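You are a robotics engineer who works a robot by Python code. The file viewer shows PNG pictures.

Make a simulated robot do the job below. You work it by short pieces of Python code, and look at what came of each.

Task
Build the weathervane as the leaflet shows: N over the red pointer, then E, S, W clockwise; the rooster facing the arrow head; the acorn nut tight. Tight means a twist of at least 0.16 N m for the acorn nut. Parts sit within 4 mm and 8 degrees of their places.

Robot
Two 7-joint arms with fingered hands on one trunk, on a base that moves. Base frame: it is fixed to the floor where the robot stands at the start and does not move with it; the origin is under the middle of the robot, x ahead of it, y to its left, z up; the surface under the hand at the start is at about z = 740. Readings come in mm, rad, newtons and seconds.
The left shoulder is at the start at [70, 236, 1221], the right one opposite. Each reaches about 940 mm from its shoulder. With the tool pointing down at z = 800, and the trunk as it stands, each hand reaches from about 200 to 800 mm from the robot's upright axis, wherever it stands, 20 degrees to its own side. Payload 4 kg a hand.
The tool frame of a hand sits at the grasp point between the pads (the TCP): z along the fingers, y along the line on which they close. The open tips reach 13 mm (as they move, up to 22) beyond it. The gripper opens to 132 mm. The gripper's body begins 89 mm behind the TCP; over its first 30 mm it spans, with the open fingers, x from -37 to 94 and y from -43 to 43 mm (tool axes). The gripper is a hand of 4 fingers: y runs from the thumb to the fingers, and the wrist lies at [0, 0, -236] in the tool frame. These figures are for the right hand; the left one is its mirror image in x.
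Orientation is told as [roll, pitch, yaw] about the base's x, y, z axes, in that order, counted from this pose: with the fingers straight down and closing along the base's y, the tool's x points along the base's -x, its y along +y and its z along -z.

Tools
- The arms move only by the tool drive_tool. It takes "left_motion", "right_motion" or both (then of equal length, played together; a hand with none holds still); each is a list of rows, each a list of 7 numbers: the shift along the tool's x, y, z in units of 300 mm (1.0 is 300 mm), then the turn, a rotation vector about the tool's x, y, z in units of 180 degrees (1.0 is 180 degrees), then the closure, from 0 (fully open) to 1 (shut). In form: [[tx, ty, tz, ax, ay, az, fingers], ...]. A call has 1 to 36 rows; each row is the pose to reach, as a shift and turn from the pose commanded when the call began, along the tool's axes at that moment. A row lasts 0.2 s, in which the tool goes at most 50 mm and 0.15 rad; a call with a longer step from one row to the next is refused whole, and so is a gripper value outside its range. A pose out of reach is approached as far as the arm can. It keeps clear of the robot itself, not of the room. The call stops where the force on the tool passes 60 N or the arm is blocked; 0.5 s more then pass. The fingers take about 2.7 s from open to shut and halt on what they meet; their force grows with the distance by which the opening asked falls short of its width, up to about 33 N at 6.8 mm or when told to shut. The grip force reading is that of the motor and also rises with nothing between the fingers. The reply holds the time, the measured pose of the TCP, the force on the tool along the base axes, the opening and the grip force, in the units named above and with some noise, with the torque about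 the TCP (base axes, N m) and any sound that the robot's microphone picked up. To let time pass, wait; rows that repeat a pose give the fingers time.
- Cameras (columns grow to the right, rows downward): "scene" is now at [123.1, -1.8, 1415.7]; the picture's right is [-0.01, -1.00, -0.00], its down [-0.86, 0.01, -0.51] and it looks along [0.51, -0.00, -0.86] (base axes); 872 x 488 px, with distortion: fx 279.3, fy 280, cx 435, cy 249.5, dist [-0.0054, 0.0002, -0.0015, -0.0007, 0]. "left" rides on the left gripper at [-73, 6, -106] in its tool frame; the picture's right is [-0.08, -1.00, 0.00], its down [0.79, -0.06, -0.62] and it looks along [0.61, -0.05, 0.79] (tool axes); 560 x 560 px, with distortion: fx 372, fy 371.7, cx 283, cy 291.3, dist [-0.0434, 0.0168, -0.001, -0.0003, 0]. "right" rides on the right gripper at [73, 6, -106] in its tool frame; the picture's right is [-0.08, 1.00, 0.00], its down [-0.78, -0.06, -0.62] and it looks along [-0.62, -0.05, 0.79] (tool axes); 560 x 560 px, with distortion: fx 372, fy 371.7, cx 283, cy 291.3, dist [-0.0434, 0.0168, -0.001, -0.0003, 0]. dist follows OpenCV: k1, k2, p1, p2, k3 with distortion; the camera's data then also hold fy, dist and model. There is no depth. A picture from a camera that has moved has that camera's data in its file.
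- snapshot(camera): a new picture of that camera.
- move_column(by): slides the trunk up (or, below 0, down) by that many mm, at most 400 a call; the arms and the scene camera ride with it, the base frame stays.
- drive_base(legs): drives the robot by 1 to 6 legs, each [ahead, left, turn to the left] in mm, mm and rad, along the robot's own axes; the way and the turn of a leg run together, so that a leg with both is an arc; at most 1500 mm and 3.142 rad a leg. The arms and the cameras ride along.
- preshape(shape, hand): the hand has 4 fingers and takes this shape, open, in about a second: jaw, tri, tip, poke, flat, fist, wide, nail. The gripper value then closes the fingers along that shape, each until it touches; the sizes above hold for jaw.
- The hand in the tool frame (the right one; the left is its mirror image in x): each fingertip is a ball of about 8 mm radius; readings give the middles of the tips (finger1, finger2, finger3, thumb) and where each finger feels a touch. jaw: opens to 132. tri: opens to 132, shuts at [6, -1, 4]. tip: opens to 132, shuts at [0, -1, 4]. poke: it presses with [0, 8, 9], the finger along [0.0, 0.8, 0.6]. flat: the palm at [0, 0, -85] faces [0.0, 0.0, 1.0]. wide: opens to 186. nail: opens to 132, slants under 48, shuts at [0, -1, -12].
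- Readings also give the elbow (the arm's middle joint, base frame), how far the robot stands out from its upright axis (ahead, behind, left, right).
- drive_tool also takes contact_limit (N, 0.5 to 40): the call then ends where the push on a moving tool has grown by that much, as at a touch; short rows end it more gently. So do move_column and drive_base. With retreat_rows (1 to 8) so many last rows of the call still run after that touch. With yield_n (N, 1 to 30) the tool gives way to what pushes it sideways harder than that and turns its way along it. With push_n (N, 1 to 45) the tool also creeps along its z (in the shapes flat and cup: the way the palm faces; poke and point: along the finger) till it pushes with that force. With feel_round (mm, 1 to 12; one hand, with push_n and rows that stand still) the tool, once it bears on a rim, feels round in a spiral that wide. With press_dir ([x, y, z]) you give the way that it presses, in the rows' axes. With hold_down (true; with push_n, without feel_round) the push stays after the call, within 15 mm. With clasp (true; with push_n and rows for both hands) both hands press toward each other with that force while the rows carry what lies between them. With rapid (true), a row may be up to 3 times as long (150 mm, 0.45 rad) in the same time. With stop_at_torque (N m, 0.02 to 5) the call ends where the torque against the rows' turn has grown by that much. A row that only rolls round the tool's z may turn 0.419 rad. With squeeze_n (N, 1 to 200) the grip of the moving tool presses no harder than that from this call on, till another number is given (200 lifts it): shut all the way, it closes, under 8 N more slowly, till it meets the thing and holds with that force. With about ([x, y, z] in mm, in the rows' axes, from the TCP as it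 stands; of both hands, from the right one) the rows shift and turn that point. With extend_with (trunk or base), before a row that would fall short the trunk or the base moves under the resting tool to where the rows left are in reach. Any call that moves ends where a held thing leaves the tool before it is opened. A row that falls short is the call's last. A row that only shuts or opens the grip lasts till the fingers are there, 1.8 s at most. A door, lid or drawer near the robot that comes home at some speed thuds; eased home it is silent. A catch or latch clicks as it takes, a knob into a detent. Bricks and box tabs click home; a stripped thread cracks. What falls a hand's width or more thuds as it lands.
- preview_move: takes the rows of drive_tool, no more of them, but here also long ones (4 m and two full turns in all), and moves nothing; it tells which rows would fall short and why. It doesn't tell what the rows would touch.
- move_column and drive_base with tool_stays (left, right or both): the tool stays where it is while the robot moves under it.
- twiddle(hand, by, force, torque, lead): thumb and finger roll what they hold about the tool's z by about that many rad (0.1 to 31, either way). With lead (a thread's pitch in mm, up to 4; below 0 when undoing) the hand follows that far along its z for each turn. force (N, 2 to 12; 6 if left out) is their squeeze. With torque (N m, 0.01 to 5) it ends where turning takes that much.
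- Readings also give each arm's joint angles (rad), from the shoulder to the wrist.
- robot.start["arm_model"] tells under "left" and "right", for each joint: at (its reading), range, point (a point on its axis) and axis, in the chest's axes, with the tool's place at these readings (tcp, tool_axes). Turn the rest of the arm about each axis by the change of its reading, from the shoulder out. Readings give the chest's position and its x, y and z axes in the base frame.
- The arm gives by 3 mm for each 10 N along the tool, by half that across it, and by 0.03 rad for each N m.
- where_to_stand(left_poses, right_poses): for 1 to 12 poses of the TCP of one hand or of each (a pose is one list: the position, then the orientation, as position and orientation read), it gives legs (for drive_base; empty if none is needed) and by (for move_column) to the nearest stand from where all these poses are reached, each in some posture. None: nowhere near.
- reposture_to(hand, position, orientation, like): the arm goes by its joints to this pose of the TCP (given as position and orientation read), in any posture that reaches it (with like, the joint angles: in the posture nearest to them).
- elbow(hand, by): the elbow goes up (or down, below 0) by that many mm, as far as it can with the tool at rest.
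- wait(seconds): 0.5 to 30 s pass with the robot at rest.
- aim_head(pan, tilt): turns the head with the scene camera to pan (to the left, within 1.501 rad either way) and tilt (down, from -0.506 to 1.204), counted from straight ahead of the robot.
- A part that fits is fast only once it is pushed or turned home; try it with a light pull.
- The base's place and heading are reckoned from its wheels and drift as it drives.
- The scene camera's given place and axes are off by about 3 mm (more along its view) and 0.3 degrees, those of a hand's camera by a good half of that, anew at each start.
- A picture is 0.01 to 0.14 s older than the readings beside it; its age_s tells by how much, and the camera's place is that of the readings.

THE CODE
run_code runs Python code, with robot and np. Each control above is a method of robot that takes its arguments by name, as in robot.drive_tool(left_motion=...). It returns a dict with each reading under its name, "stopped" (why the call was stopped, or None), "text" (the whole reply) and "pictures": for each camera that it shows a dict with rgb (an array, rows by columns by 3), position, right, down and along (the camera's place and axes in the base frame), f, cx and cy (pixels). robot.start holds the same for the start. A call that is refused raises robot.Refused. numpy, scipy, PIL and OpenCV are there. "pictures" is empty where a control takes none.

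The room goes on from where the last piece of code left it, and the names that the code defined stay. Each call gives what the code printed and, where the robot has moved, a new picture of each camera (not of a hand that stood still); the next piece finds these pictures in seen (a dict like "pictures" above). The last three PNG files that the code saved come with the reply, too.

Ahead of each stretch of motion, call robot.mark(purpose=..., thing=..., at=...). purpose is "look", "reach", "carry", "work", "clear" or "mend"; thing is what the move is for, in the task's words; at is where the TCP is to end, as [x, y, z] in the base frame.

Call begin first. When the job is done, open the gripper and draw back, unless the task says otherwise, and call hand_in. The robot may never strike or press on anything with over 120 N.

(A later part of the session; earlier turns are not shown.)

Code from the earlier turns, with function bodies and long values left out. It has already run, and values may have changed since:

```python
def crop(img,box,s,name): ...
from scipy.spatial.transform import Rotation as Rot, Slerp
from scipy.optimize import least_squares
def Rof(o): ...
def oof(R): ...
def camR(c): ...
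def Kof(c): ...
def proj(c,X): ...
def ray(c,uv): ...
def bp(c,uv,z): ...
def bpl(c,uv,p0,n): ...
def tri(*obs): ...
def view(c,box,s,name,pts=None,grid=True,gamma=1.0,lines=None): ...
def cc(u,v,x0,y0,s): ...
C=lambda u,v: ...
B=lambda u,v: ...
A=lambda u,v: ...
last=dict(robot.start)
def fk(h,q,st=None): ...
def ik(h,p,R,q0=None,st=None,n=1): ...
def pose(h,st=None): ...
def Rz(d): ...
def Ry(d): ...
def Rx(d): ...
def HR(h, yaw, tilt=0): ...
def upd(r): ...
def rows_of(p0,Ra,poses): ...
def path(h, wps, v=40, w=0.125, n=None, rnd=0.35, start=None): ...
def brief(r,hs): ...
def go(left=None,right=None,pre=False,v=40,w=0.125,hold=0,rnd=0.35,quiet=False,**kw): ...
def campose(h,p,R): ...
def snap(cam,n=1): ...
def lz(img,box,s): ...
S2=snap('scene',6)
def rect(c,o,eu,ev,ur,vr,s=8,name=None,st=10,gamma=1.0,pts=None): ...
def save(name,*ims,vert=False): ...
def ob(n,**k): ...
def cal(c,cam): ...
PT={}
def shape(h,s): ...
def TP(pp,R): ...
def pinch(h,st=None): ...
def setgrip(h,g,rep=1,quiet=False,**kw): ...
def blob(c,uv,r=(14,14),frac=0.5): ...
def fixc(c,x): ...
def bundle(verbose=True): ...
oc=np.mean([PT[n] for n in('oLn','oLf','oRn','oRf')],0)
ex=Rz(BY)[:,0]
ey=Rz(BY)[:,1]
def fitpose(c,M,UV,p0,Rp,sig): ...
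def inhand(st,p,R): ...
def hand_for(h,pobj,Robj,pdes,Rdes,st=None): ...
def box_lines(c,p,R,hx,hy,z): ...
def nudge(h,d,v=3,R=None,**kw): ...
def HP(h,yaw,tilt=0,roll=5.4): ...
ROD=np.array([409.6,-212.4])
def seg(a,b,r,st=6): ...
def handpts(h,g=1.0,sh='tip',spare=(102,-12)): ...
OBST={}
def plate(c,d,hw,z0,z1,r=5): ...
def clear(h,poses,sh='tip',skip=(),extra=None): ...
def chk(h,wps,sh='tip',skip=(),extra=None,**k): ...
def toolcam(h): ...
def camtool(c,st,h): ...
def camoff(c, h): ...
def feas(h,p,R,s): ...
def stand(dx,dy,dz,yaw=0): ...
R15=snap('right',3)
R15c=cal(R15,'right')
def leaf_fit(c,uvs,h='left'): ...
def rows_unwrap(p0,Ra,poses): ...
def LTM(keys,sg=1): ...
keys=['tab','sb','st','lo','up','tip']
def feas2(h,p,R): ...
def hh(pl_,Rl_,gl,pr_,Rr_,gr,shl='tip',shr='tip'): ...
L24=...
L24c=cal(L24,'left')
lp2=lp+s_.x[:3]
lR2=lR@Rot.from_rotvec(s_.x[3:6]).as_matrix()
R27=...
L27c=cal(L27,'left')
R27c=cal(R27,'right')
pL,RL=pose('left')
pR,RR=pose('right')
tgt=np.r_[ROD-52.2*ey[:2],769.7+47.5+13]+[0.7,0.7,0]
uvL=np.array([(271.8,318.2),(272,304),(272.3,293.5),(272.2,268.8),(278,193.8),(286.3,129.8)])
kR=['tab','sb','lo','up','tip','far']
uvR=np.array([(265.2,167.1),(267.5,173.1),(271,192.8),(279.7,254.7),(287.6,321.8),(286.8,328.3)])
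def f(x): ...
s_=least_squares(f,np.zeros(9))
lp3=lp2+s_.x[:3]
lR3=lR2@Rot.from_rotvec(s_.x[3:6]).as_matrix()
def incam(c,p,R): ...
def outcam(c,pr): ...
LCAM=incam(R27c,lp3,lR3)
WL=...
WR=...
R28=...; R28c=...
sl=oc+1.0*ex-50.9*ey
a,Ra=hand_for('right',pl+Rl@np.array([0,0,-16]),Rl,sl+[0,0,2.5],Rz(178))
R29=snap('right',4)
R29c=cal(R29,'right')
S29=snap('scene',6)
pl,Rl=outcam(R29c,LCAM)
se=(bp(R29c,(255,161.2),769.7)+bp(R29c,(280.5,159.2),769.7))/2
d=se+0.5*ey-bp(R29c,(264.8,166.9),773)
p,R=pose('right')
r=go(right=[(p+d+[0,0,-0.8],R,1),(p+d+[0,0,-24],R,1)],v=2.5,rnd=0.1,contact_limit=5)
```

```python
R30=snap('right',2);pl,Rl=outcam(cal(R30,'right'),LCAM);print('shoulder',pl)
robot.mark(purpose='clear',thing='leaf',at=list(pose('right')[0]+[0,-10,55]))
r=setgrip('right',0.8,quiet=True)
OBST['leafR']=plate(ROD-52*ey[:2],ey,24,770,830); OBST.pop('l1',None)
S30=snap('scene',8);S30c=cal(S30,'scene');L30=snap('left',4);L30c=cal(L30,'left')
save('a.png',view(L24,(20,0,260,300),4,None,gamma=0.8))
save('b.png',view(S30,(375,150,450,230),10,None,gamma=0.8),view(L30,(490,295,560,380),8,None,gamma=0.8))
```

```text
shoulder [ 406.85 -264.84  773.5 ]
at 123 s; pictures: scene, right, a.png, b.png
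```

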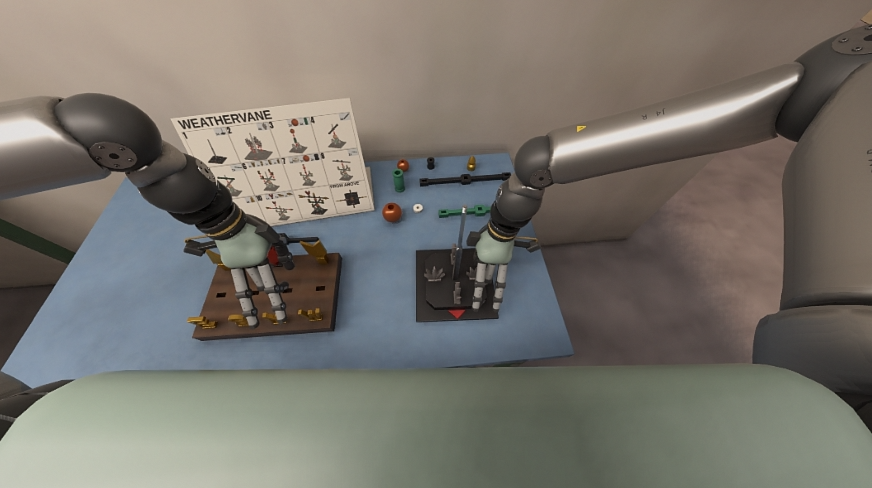

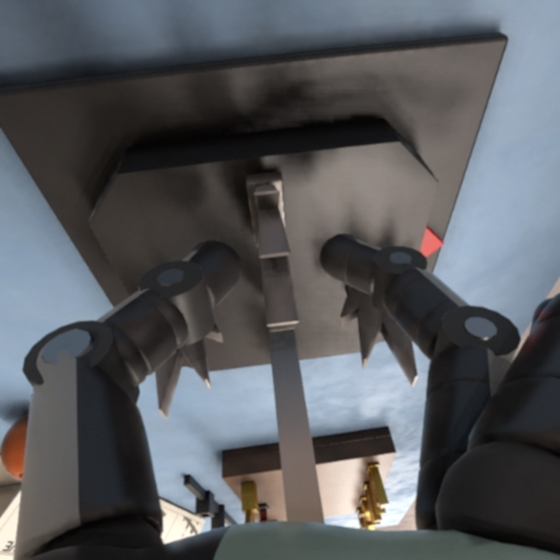

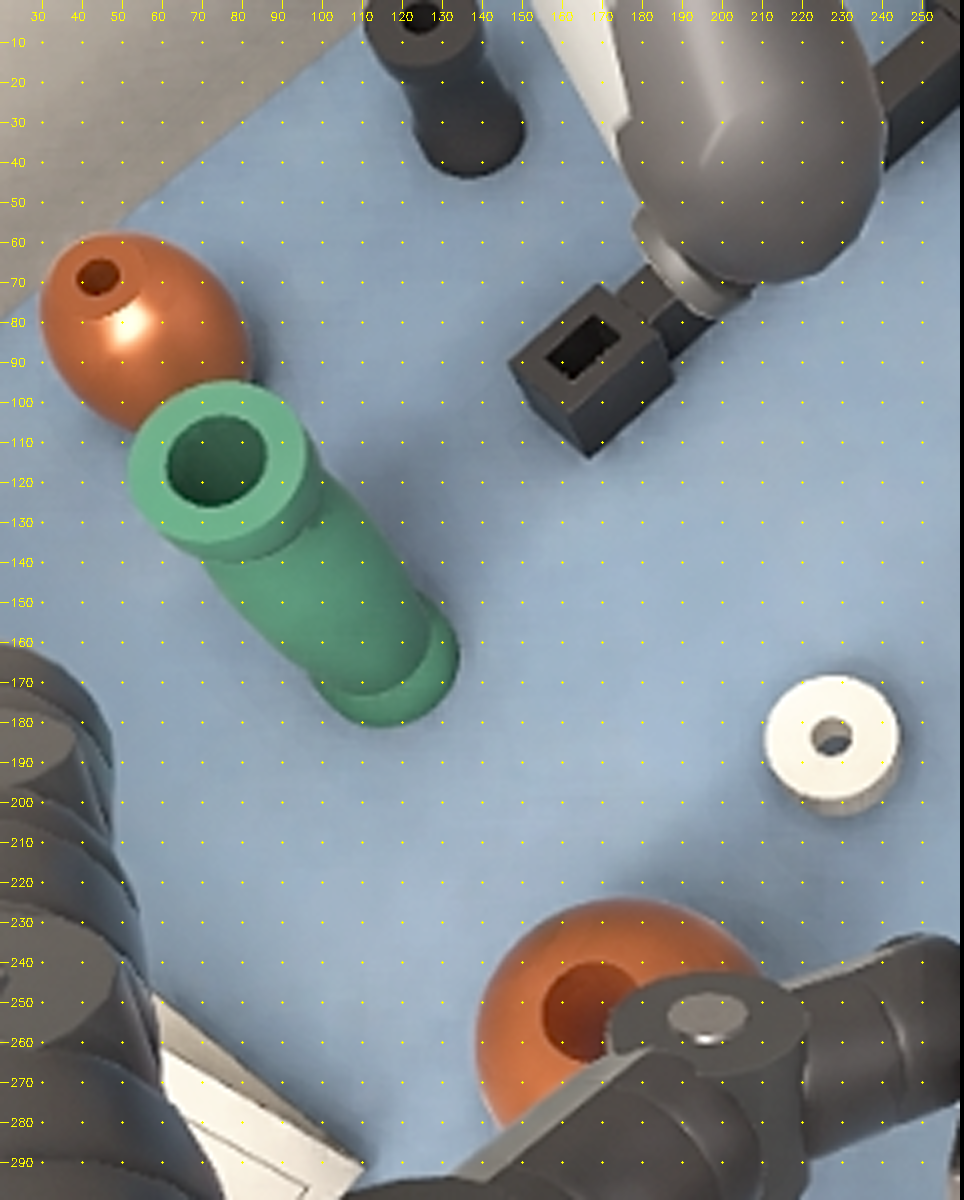

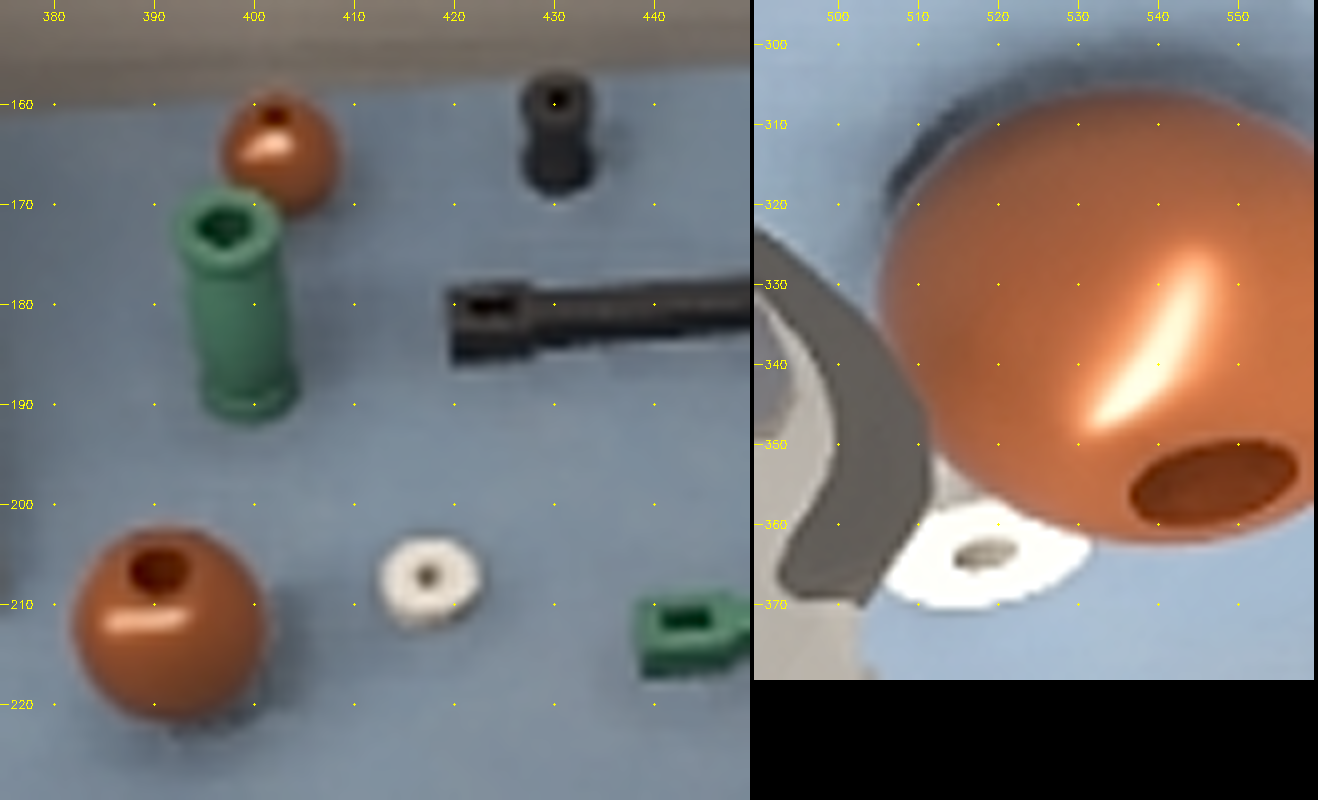

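```python
Q={}
Q['tube'],e=tri((L24c,(73.7,114.7)),(S30c,(397.1,172.2)));print('tube',Q['tube'],e)
Q['ball'],e=tri((L24c,(168,252.5)),(S30c,(390.6,206.6)),(L30c,(547,354.8)));print('ball top',Q['ball'],e)
Q['sball'],e=tri((L24c,(44,68.7)),(S30c,(402.1,161.1)));print('sball top',Q['sball'],e)
Q['spacer'],e=tri((L24c,(125,3.7)),(S30c,(430.4,159.4)));print('spacer top',Q['spacer'],e)
Q['washer'],e=tri((L24c,(227.4,183.7)),(S30c,(417.3,207.2)),(L30c,(518.5,363.7)));print('washer',Q['washer'],e)
Q['bL'],e=tri((L24c,(165.3,86.3)),(S30c,(423.7,180)));print('bL',Q['bL'],e)
def top(c,p,r=25,s=8,g=0.8): return rect(c,[0,0,p[2]],[1,0,0],[0,1,0],(p[0]-r,p[0]+r),(p[1]-r,p[1]+r),s,gamma=g,st=5)
save('a.png',top(L24c,Q['tube'],20),top(L24c,Q['ball'],30),top(L24c,Q['sball'],20))
save('b.png',top(L24c,Q['washer'],20),top(L24c,Q['spacer'],20,g=0.5),top(L24c,Q['bL'],20,g=0.5))
print('rod top',tri((S30c,(463.3,207.6)),(cal(S2,'scene'),(562.3,209.8))))
view(S30,(450,198,478,226),20,'c.png',gamma=0.8)
def cyl(c,r,z0,z1): return np.array(seg([c[0],c[1],z0+r*0.6],[c[0],c[1],max(z1-r*0.6,z0+r*0.6)],r))
OBST['tube']=cyl(Q['tube'],15,740,811);OBST['ball']=np.array([[*Q['ball'][:2],764,26]]);OBST['sball']=np.array([[*Q['sball'][:2],757,18]])
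OBST['spacer']=cyl(Q['spacer'],11,740,770);OBST['washer']=np.array([[*Q['washer'][:2],738,13]]);OBST['nut']=cyl([823,-315],12,740,792)
OBST['bbar']=np.array(seg([763,-140,747],[768,-440,747],11));OBST['gbar']=np.array(seg([631,-190,747],[639,-440,747],11))
lf=[]
for s in np.linspace(0,1,50):
    for t in(0,0.02,0.05,0.1,0.2,0.3,0.5,0.7,1.0): lf.append(np.r_[(np.array([671,-3,740])*(1-s)+np.array([862,19,982])*s)+t*np.array([-48,422,0]),3])
OBST['leaflet']=np.array(lf)
for yaw in(195,205,215,225):
    R=HP('right',yaw,-57,5); pp=np.r_[Q['tube'][:2],790]
    print(yaw,feas('right',TP(pp,R),R,last),clear('right',[(TP(pp,R),R,0.6)],skip=('tube',)))
    pp=np.r_[Q['ball'][:2],766]; print('  ball',feas('right',TP(pp,R),R,last),clear('right',[(TP(pp,R),R,0.45)],skip=('tube','ball')))
for yaw in(250,270,290):
    R=HP('right',yaw,-57,5)
    for z in(1120,950,835):
        pp=np.r_[ROD,z]; print(yaw,z,feas('right',TP(pp,R),R,last),clear('right',[(TP(pp,R),R,0.78)]))
```

```text
tube [749.   -74.24 810.09] [1.2, 0.2]
ball top [634.44 -52.65 791.14] [0.7, 0.2, 0.3]
sball top [831.97 -87.   777.6 ] [1.1, 0.2]
spacer top [ 841.5  -179.79  769.45] [0.7, 0.2]
washer [ 660.66 -127.62  749.36] [1.0, 0.3, 0.2]
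bL [ 765.   -152.88  755.01] [0.5, 0.1]
rod top (array([ 402.72, -207.77, 1056.05]), [0.6, 0.6])
195 0.34(j2) {'table': (24, 0), 'ball': (23, 0), 'bbar': (9, 0), 'leaflet': (15, 0)}
  ball 0.46(j2) {'table': (0, 0), 'washer': (4, 0), 'gbar': (13, 0)}
205 0.41(j2) {'table': (24, 0), 'bbar': (6, 0), 'leaflet': (20, 0)}
  ball 0.50(j2) {'table': (0, 0), 'washer': (-7, 0), 'gbar': (16, 0)}
215 0.44(j2) {'table': (24, 0), 'bbar': (11, 0)}
  ball 0.57(j2) {'table': (0, 0), 'rod': (-9, 0), 'washer': (-10, 0)}
225 0.48(j2) {'table': (24, 0), 'bbar': (17, 0)}
  ball 0.58(j2) {'table': (0, 0), 'rod': (-17, 0), 'washer': (-3, 0)}
250 1120 0.00(j4) {}
250 950 0.10(j4) {'rod': (9, 0)}
250 835 0.31(j4) {'rod': (5, 0), 'leafL': (19, 0), 'leafN': (-1, 0), 'leafF': (4, 0), 'leafR': (19, 0)}
270 1120 0.05(j7) {}
270 950 0.32(j4) {'rod': (9, 0)}
270 835 0.52(j4) {'rod': (5, 0), 'leafN': (-3, 0), 'leafF': (1, 0)}
290 1120 0.37(j7) {}
290 950 0.55(j5) {'rod': (9, 0)}
290 835 0.59(j5) {'rod': (5, 0), 'leafL': (21, 0), 'leafN': (0, 0), 'leafF': (-6, 0), 'leafR': (18, 0)}
at 123 s; pictures: a.png, b.png, c.png
```

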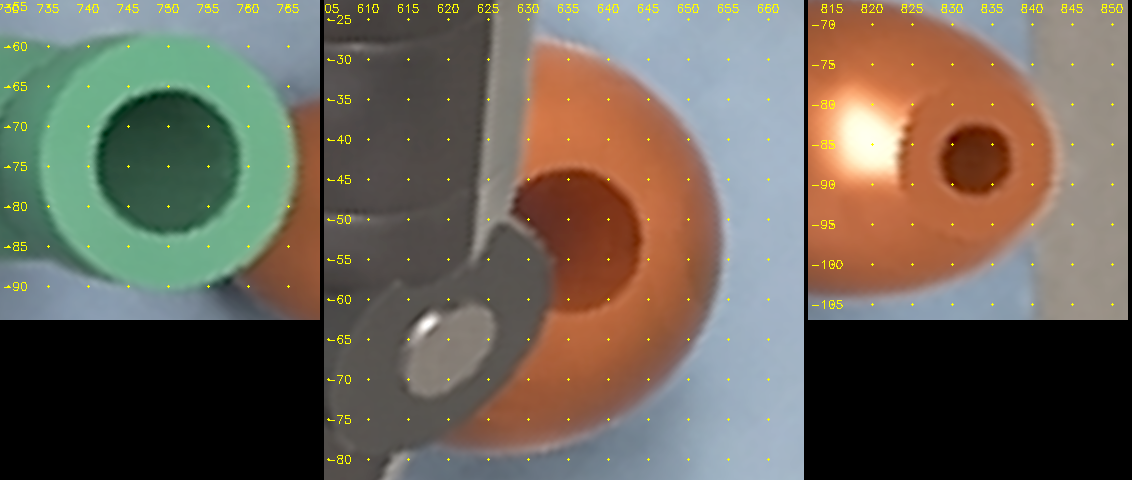

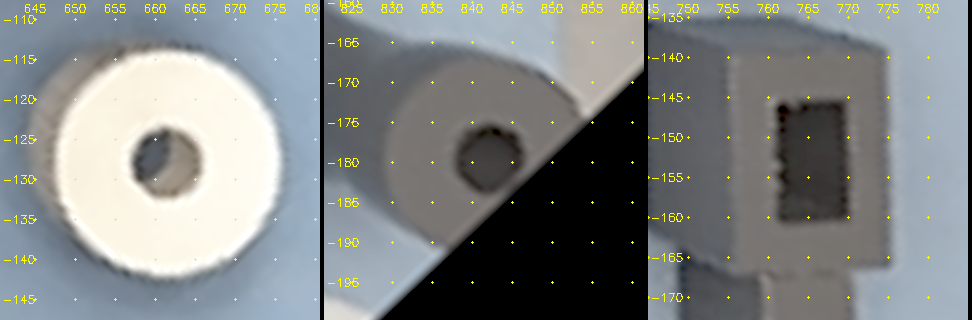

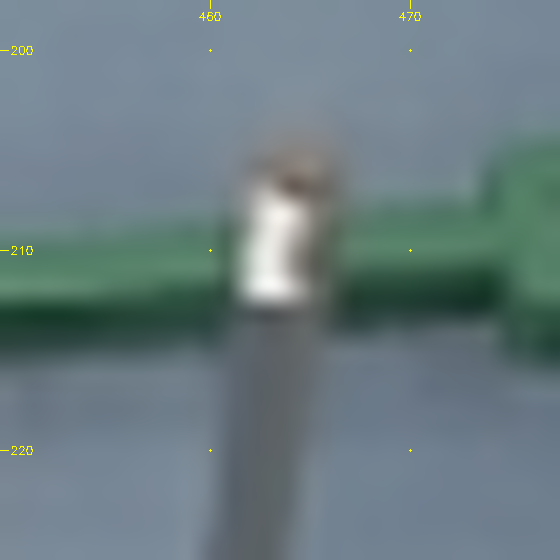

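```python
view(R15,(350,0,560,250),5,'a.png',gamma=0.6)
def rel(p): return Rz(np.degrees(0.067))@(p-np.array([-4.8,-134.4,0]))
for z in(20,60,100,140,180): print(z,[rel(bp(R15c,uv,z))[:2].round() for uv in[(388,112),(392,180),(400,207),(412,72),(462,27),(555,2)]])
print([bp(R15c,uv,0).round() for uv in[(365,33),(378,26),(386,40)]])
```

```text
20 [array([262., -82.]), array([257., 143.]), array([234., 260.]), array([ 201., -170.]), array([  92., -241.]), array([-101., -241.])]
60 [array([ 269., -105.]), array([264., 111.]), array([242., 223.]), array([ 210., -189.]), array([ 106., -258.]), array([ -79., -257.])]
100 [array([ 276., -128.]), array([271.,  78.]), array([250., 186.]), array([ 220., -208.]), array([ 119., -274.]), array([ -57., -273.])]
140 [array([ 283., -150.]), array([278.,  46.]), array([258., 149.]), array([ 229., -228.]), array([ 133., -290.]), array([ -35., -290.])]
180 [array([ 289., -173.]), array([285.,  14.]), array([266., 112.]), array([ 238., -247.]), array([ 147., -306.]), array([ -13., -306.])]
[array([ 280., -430.,    0.]), array([ 249., -435.,   -0.]), array([ 235., -400.,    0.])]
at 123 s; pictures: a.png
```

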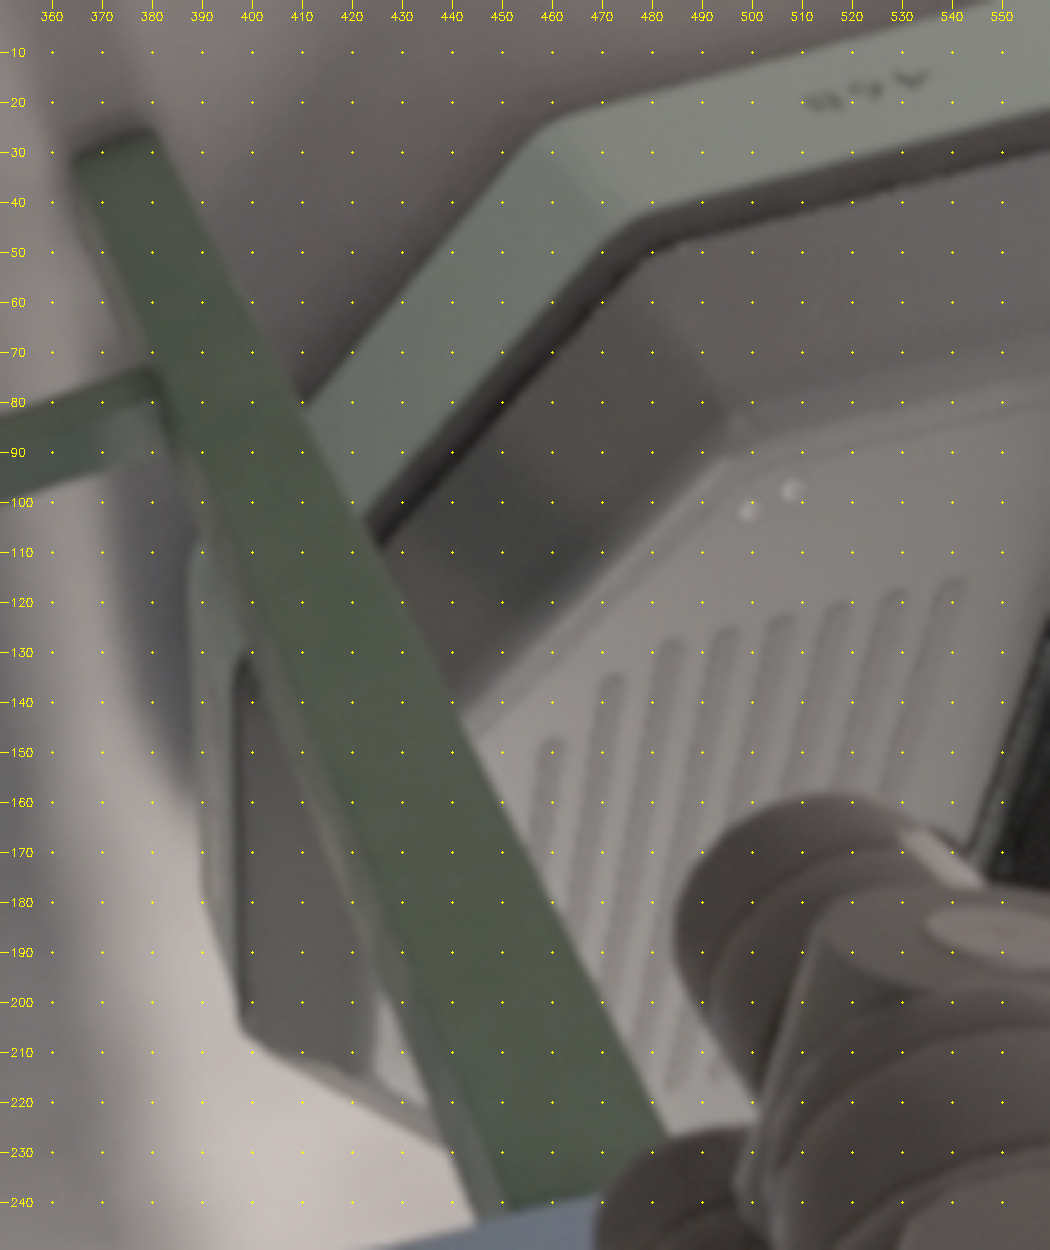

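```python
def drive_to(x,y,th,**kw):
    x0,y0,t0=last['robot x, y, heading']; dt=th-t0
    d=Rz(-np.degrees(t0+dt/2))@np.array([x-x0,y-y0,0])
    r=upd(robot.drive_base(legs=[[float(d[0]),float(d[1]),float(dt)]],**kw)); brief(r,['left','right']); print(r['robot x, y, heading']); return r
p,R=pose('right')
W=[(p+[0,-8,55],R,0.8),(np.array([470,-340,905]),HP('right',80,25,5),0.6)]
chk('right',W)
r=go(right=W,v=38)
robot.mark(purpose='reach',thing='green sleeve',at=[749,-74,800])
r=drive_to(95,-78,0)
S31=snap('scene',6);S31c=cal(S31,'scene');L31=snap('left',3);L31c=cal(L31,'left');R31=snap('right',3);R31c=cal(R31,'right')
kn=[PT[n] for n in('pNL','pFL','pFR','pNR','ptr','gHub','gL','gR','nutTip')]+[Q[k] for k in('tube','ball','sball','spacer','washer','bL')]
lt=[np.r_[oc[:2]+52.2*d[:2],769.7+60.2] for d in(ex,-ex,ey,-ey)]
save('a.png',view(S31,(385,170,590,370),5,None,pts=proj(S31c,kn+lt),gamma=0.7))
```

```text
clear {'rod': (24, 0), 'leafN': (18, 0), 'leafR': (4, 2)}
right p [ 470.8 -339.7  905.8] o [  5.79 -24.92  79.76] F [0.4, 0.3, 0.1] T [0.01, -0.04, 0.0] w 51.5 g 0.0 q [ 1.92  0.9  -2.15  1.94 -0.85  0.37 -0.41]
  | right joints allow a turn about the tool's z of: [3.491, -2.618]
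left p [456.  216.6 914.9] o [ 4.87  8.19 93.79] F [0.2, -0.7, 0.1] T [0.0, 0.0, 0.01] w 27.1 g 0.0 q [ 2.1   1.23 -2.18  2.32 -1.29  0.2  -0.46]
right p [ 582.4 -251.1  905.6] o [  5.56 -25.04  83.71] F [-0.5, -0.1, 0.6] T [-0.01, 0.01, -0.01] w 52.3 g 0.1 q [ 1.92  0.9  -2.15  1.94 -0.85  0.37 -0.41]
[98.0, -80.2, -0.001]
at 127 s; pictures: scene, right, left, a.png
```

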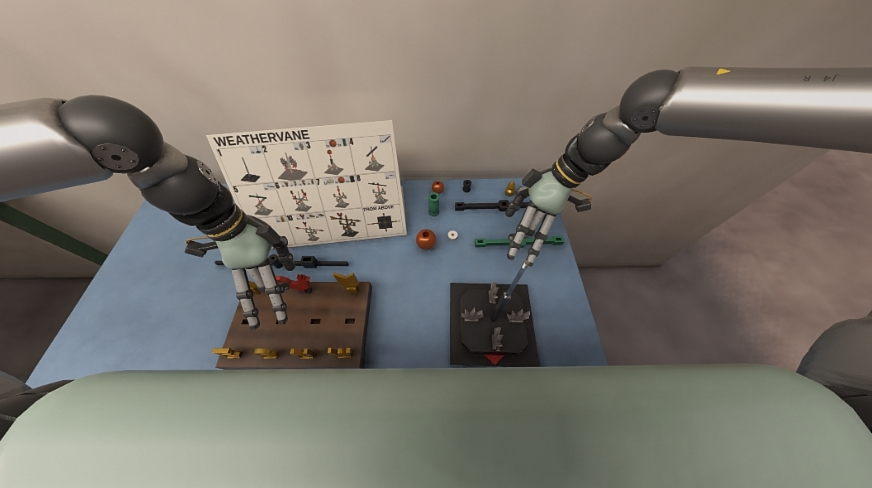

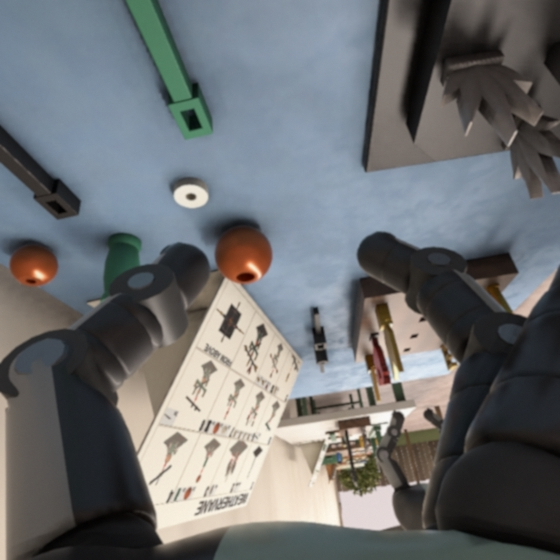

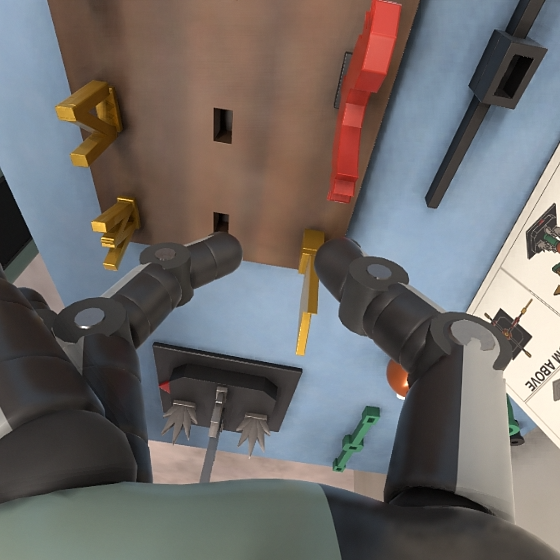

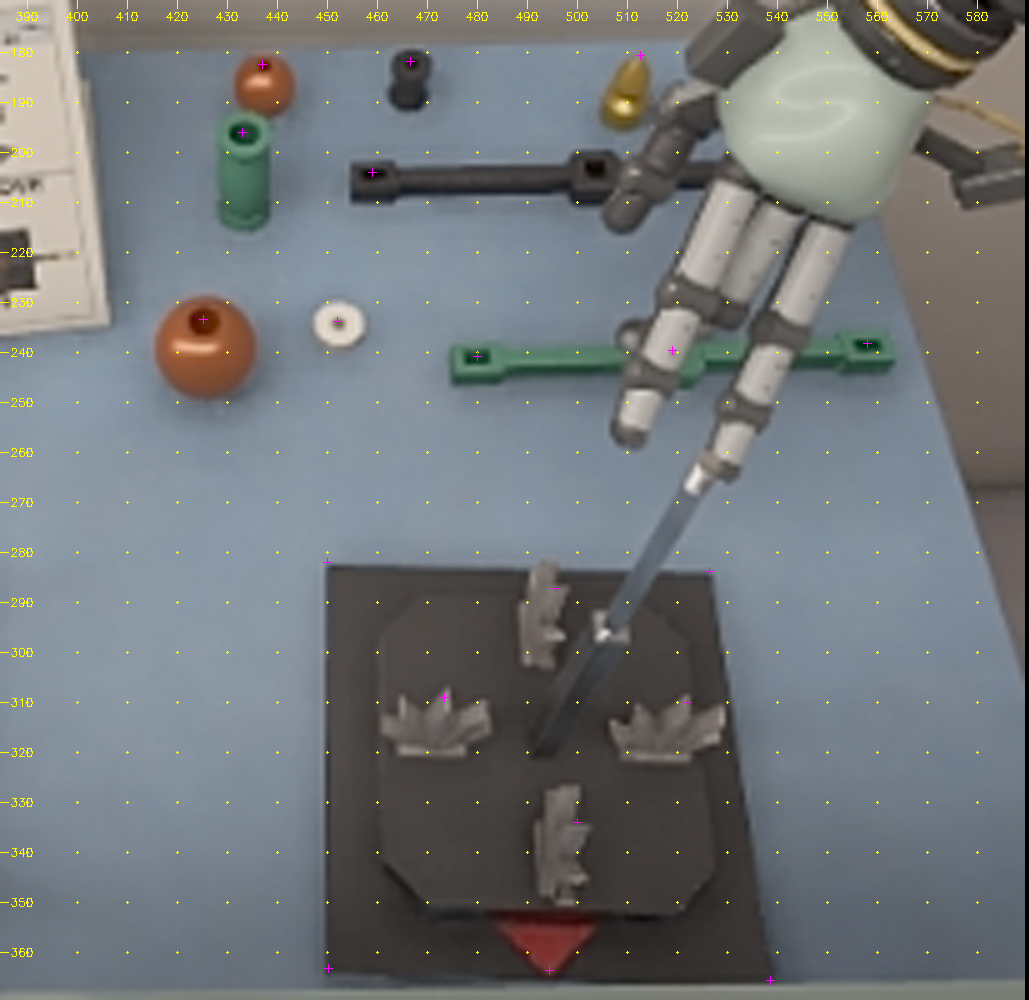

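```python
Rg=HP('right',80,40,4); gt=np.r_[Q['tube'][:2]+[0.3,-0.3],796]
back=-Rg[:,2]
pre=gt+back*45
W=[(TP(gt+back*100+[-25,0,10],Rg),Rg,0.55),(TP(pre,Rg),Rg,0.55)]
chk('right',W+[(TP(gt,Rg),Rg,0.55)])
r=go(right=W+[(TP(gt,Rg),Rg,0.55)],pre=True)
if 'fall short' not in r['text']:
    r=go(right=W,v=35)
    R32=snap('right',4);R32c=cal(R32,'right')
    def circ(c,p,r,n=40): 
        t=np.linspace(0,2*np.pi,n); return proj(c,np.array(p)+np.c_[r*np.cos(t),r*np.sin(t),0*t])
    view(R32,(200,80,360,340),4,'a.png',gamma=0.7,lines=[circ(R32c,[*gt[:2],810],16),circ(R32c,[*gt[:2],740],16)])
```

```text
clear {'tube': (13, 29), 'ball': (14, 30)}
9 rows: every row is in reach
right fingertips at the last pose, as now bent (base frame): [[646.0, -88.0, 798.0], [716.0, -69.0, 797.0], [652.0, -54.0, 828.0], [785.0, -80.0, 795.0]]
right p [ 747.6 -105.5  833.3] o [  4.18 -39.88  79.98] F [0.1, 0.2, 0.0] T [0.02, -0.01, -0.01] w 58.6 g 0.0 q [ 1.54  0.44 -2.03  1.22 -0.5   0.53 -0.4 ]
  | right joints allow a turn about the tool's z of: [4.189, -2.967]
at 129 s; pictures: scene, right, a.png
```

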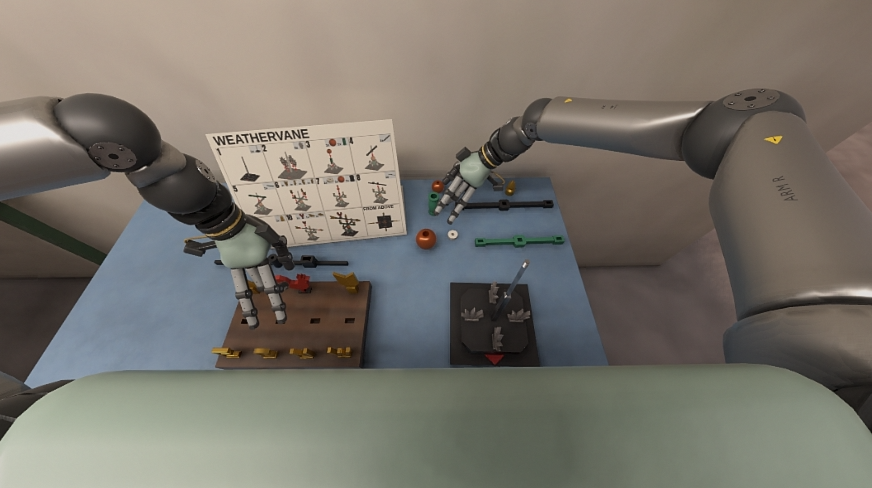

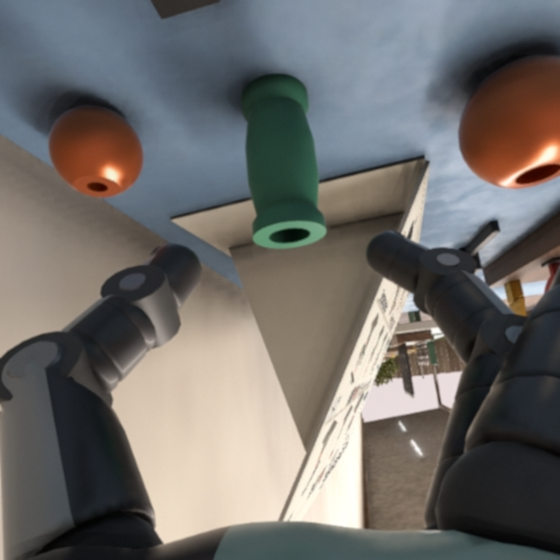

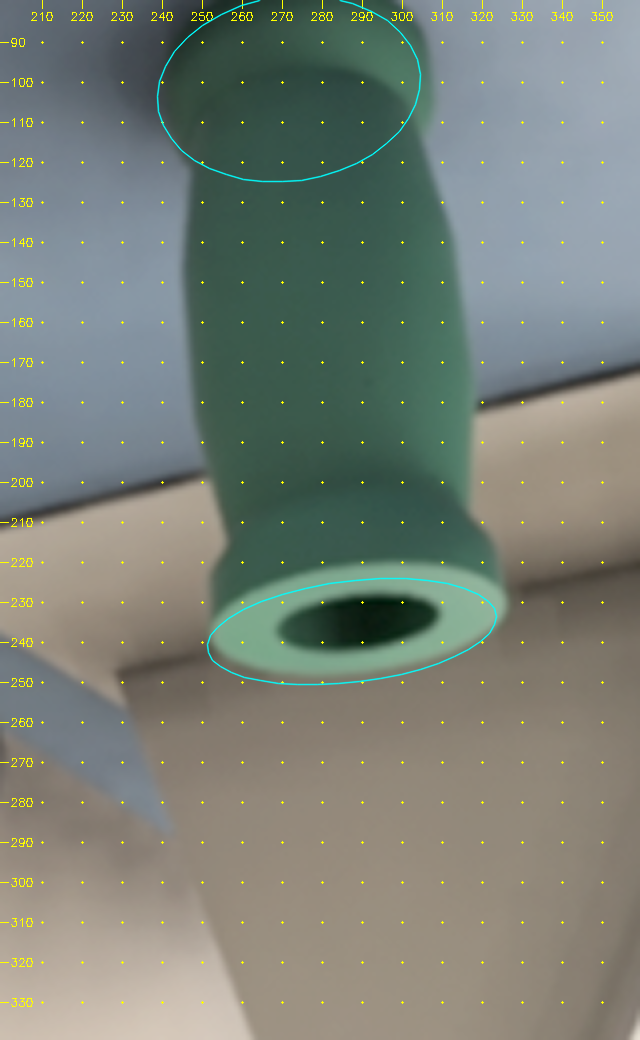

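```python
view(R32,(230,60,330,130),8,'a.png',gamma=0.6)
def f(x):
    t=circ(R32c,[x[0],x[1],x[2]+70],x[3],200); b=circ(R32c,[x[0],x[1],x[2]],x[3],200)
    return np.r_[t[:,0].min()-251.8,t[:,0].max()-326.2,t[:,1].min()-219.8,t[:,1].max()-248,b[:,1].min()-74,(b[:,0].max()-308)/2,(x[2]-740)/1.0,(x[3]-16.2)/0.5]
s_=least_squares(f,[749,-74,740,16]); print(s_.x,s_.fun,camoff(R32,'right'))
```

```text
[748.21 -75.84 739.19  16.34] [ 0.21  0.07  0.5   0.2  -0.4  -0.54 -0.81  0.28] [-0.26  1.6   0.66]
at 129 s; pictures: a.png
```

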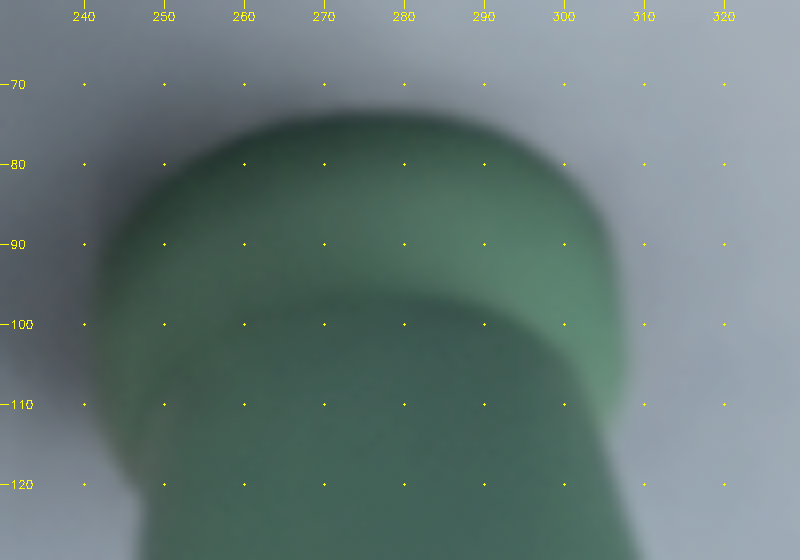

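```python
PIN=np.array([0,-0.5,4.0])
gt=np.array([s_.x[0],s_.x[1],s_.x[2]+53])+camoff(R32,'right')
r=go(right=[(TP(gt+back*15,Rg),Rg,0.62),(TP(gt,Rg),Rg,0.68)],v=12,contact_limit=3)
print(pinch('right')-gt,r['right_fingertips'])
R33=snap('right',3);R33c=cal(R33,'right')
view(R33,(180,100,390,340),4,'a.png',gamma=0.7,lines=[circ(R33c,[*s_.x[:2],s_.x[2]+70],16.3),circ(R33c,[*s_.x[:2],s_.x[2]],16.3)]);
```

```text
right p [746.6 -75.7 795.7] o [  4.13 -40.05  79.98] F [-0.3, 0.3, 0.3] T [0.01, 0.04, 0.01] w 41.4 g 0.0 q [ 1.46  0.35 -2.02  1.12 -0.47  0.51 -0.4 ]
  | right joints allow a turn about the tool's z of: [4.363, -2.967]
[ 0.39  1.39 -0.54] [[22.6, 102.0, -12.6], [0.0, 28.3, 5.0], [-23.4, 103.1, -11.3], [-0.4, -31.4, 4.0]]
at 131 s; pictures: scene, right, a.png
```

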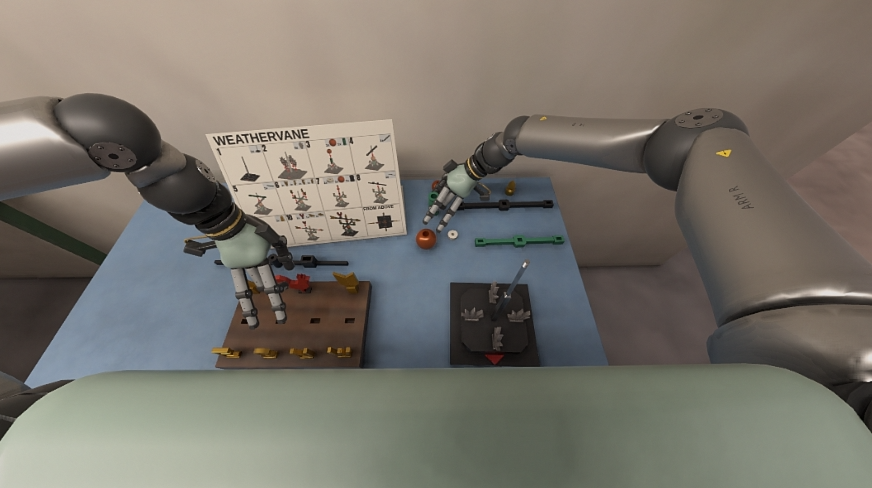

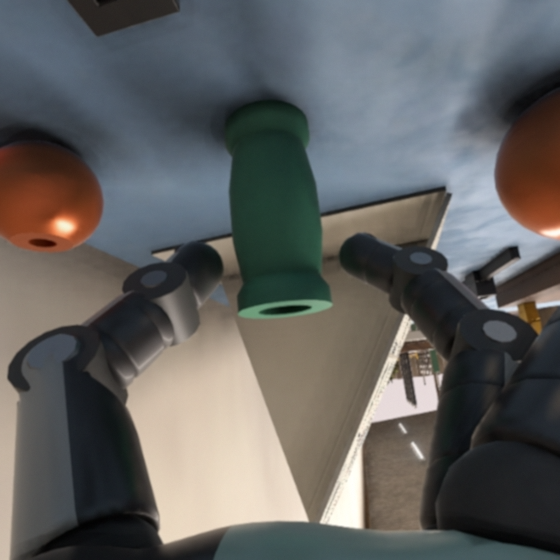

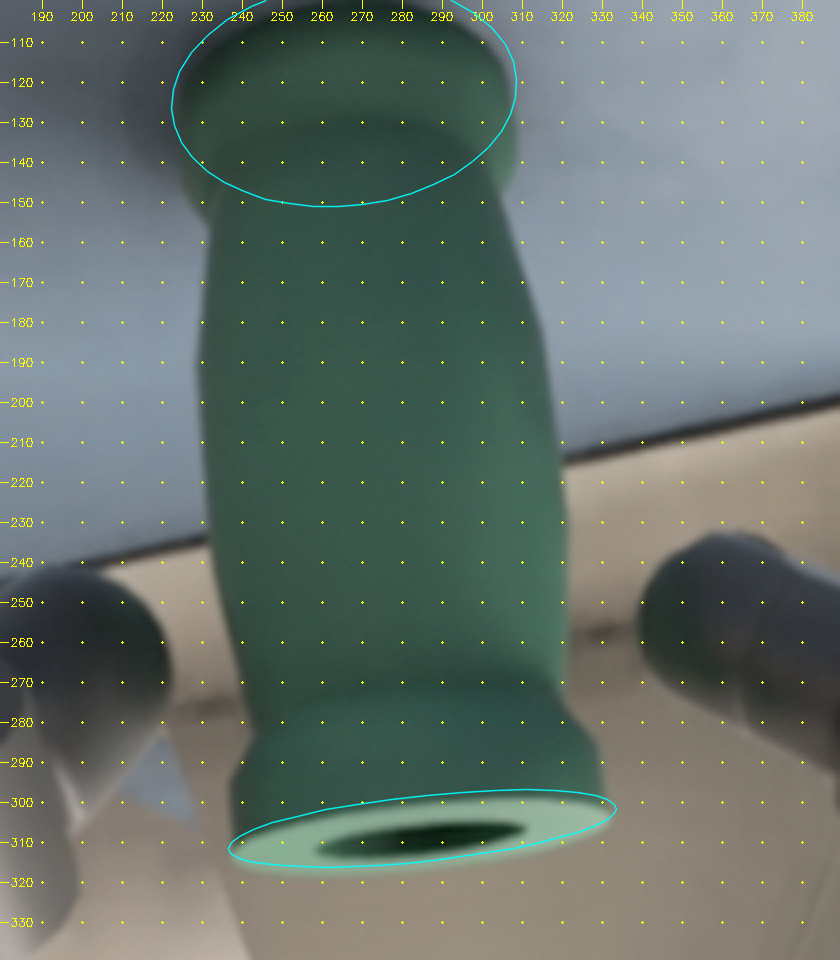

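```python
r=setgrip('right',1.0,squeeze_n=14)
R34=snap('right',2); st34=dict(last)
p,R=pose('right')
robot.mark(purpose='carry',thing='green sleeve',at=[*ROD,830])
r=go(right=[(p+[0,-3,45],R,1)],v=15)
R35=snap('right',3)
save('a.png',view(R34,(200,85,370,340),4,None,gamma=0.7),view(R35,(200,85,370,340),4,None,gamma=0.7))
```

```text
right p [746.8 -75.9 795.4] o [  4.13 -40.05  79.98] F [0.3, 0.6, 0.0] T [0.01, 0.0, 0.02] w 26.6 g 13.5 q [ 1.46  0.35 -2.02  1.12 -0.47  0.51 -0.4 ]
  | right_touch: [-, [-0.2, 14.9, 4.8], -, [-0.8, -16.0, 2.9]]
  | right joints allow a turn about the tool's z of: [4.363, -2.967]
[[23.0, 93.6, -4.9], [0.3, 19.7, 4.6], [-22.7, 94.7, -5.1], [0.3, -23.5, 3.4]]
right p [746.9 -79.1 841.3] o [  4.07 -39.82  79.76] F [0.4, 0.0, -0.7] T [0.01, 0.02, 0.01] w 26.6 g 14.1 q [ 1.54  0.41 -2.    1.22 -0.53  0.5  -0.37]
  | right_touch: [-, [0.0, 15.0, 5.1], -, [-0.2, -16.0, 3.0]]
  | right joints allow a turn about the tool's z of: [4.014, -2.967]
at 134 s; pictures: scene, right, a.png
```

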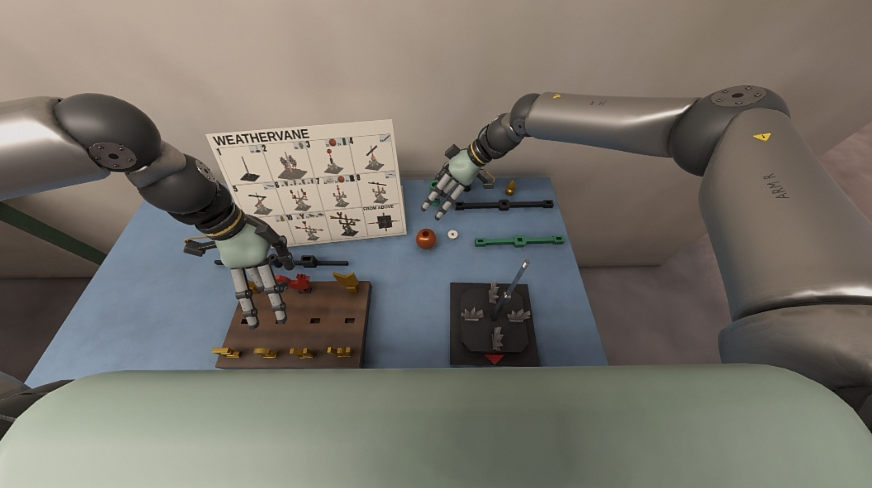

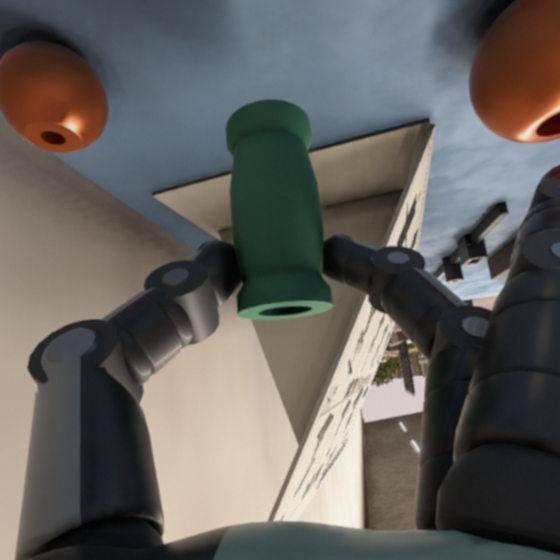

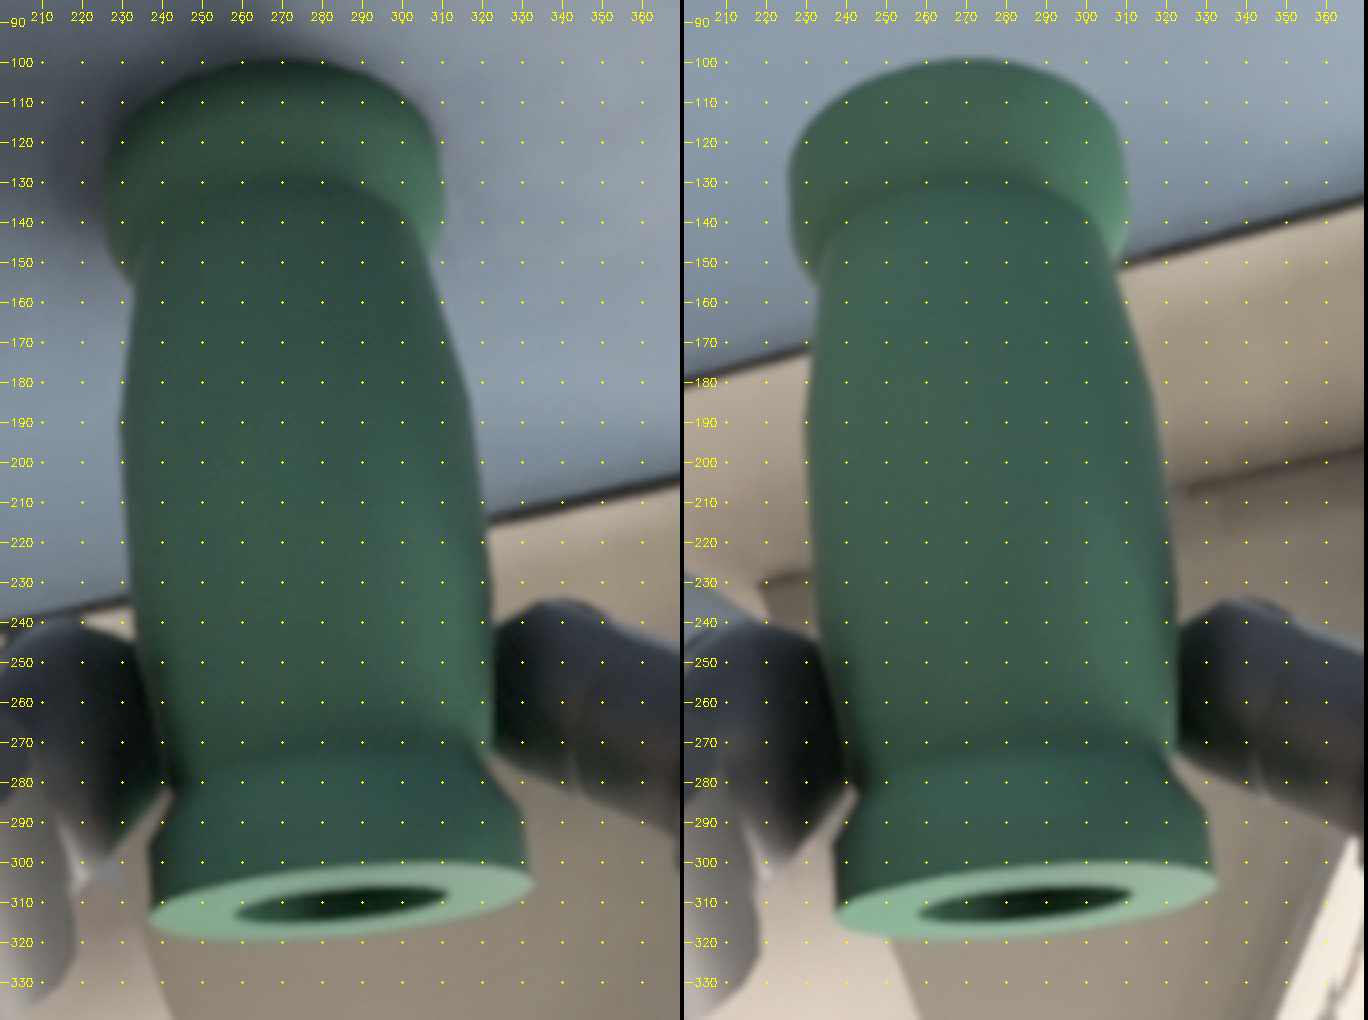

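```python
R34c=cal(R34,'right')
def f(x):
    t=circ(R34c,[x[0],x[1],x[2]+70],x[3],200); b=circ(R34c,[x[0],x[1],x[2]],x[3],200)
    return np.r_[t[:,0].min()-236.7,t[:,0].max()-333,t[:,1].min()-300,t[:,1].max()-319.5,b[:,1].min()-98.7,(b[:,0].min()-225.3),(x[2]-740)/1.0,(x[3]-16.1)/0.3]
s_=least_squares(f,[749,-74,740,16]); print(s_.x,s_.fun)
TCAM=incam(R34c,s_.x[:3],np.eye(3))
pl,Rl=outcam(cal(R35,'right'),TCAM); pl=pl+camoff(R35,'right'); print('pinch rel',pinch('right')-pl)
RT=np.array([409.8,-212.0,1050])
a,Ra=hand_for('right',pl,Rl,RT+[0,0,22],Rz(50)); print(a,np.degrees(oof(Ra)))
p,R=pose('right')
W=[(np.array([690,-120,1000]),HP('right',95,40,4),1),(a+[95,10,22],HP('right',122,40,4),1),(a,Ra,1)]
tubepts=np.array([np.r_[R.T@(pl+[0,0,z]-p),16] for z in(14,30,45,56)])
chk('right',W,skip=('tube',),extra=tubepts)
r=go(right=W,pre=True,v=36)
low=path('right',[(a-[0,0,290],Ra,1)],v=10,start=(a,Ra)); print(clear('right',low,skip=('tube',)))
r=go(right=W+[(a-[0,0,300],Ra,1)],pre=True)
```

```text
[748.43 -75.67 739.87  16.05] [ 1.21  0.25  0.45 -0.69  0.15 -1.63 -0.13 -0.17]
pinch rel [ 2.32  1.99 51.98]
[ 410.14 -211.89 1127.34] [  4.08 -39.91 129.86]
clear {'rod': (10, 53)}
17 rows: every row is in reach
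right fingertips at the last pose, as now bent (base frame): [[356.0, -288.0, 1114.0], [392.0, -226.0, 1122.0], [333.0, -261.0, 1144.0], [425.0, -198.0, 1121.0]]
{'rod': (-9, 29), 'leafL': (11, 30), 'leafN': (13, 30), 'leafF': (8, 30), 'leafR': (12, 30)}
23 rows: every row is in reach
right fingertips at the last pose, as now bent (base frame): [[358.0, -286.0, 814.0], [394.0, -225.0, 822.0], [335.0, -259.0, 844.0], [427.0, -196.0, 822.0]]
at 134 s; pictures: scene
```

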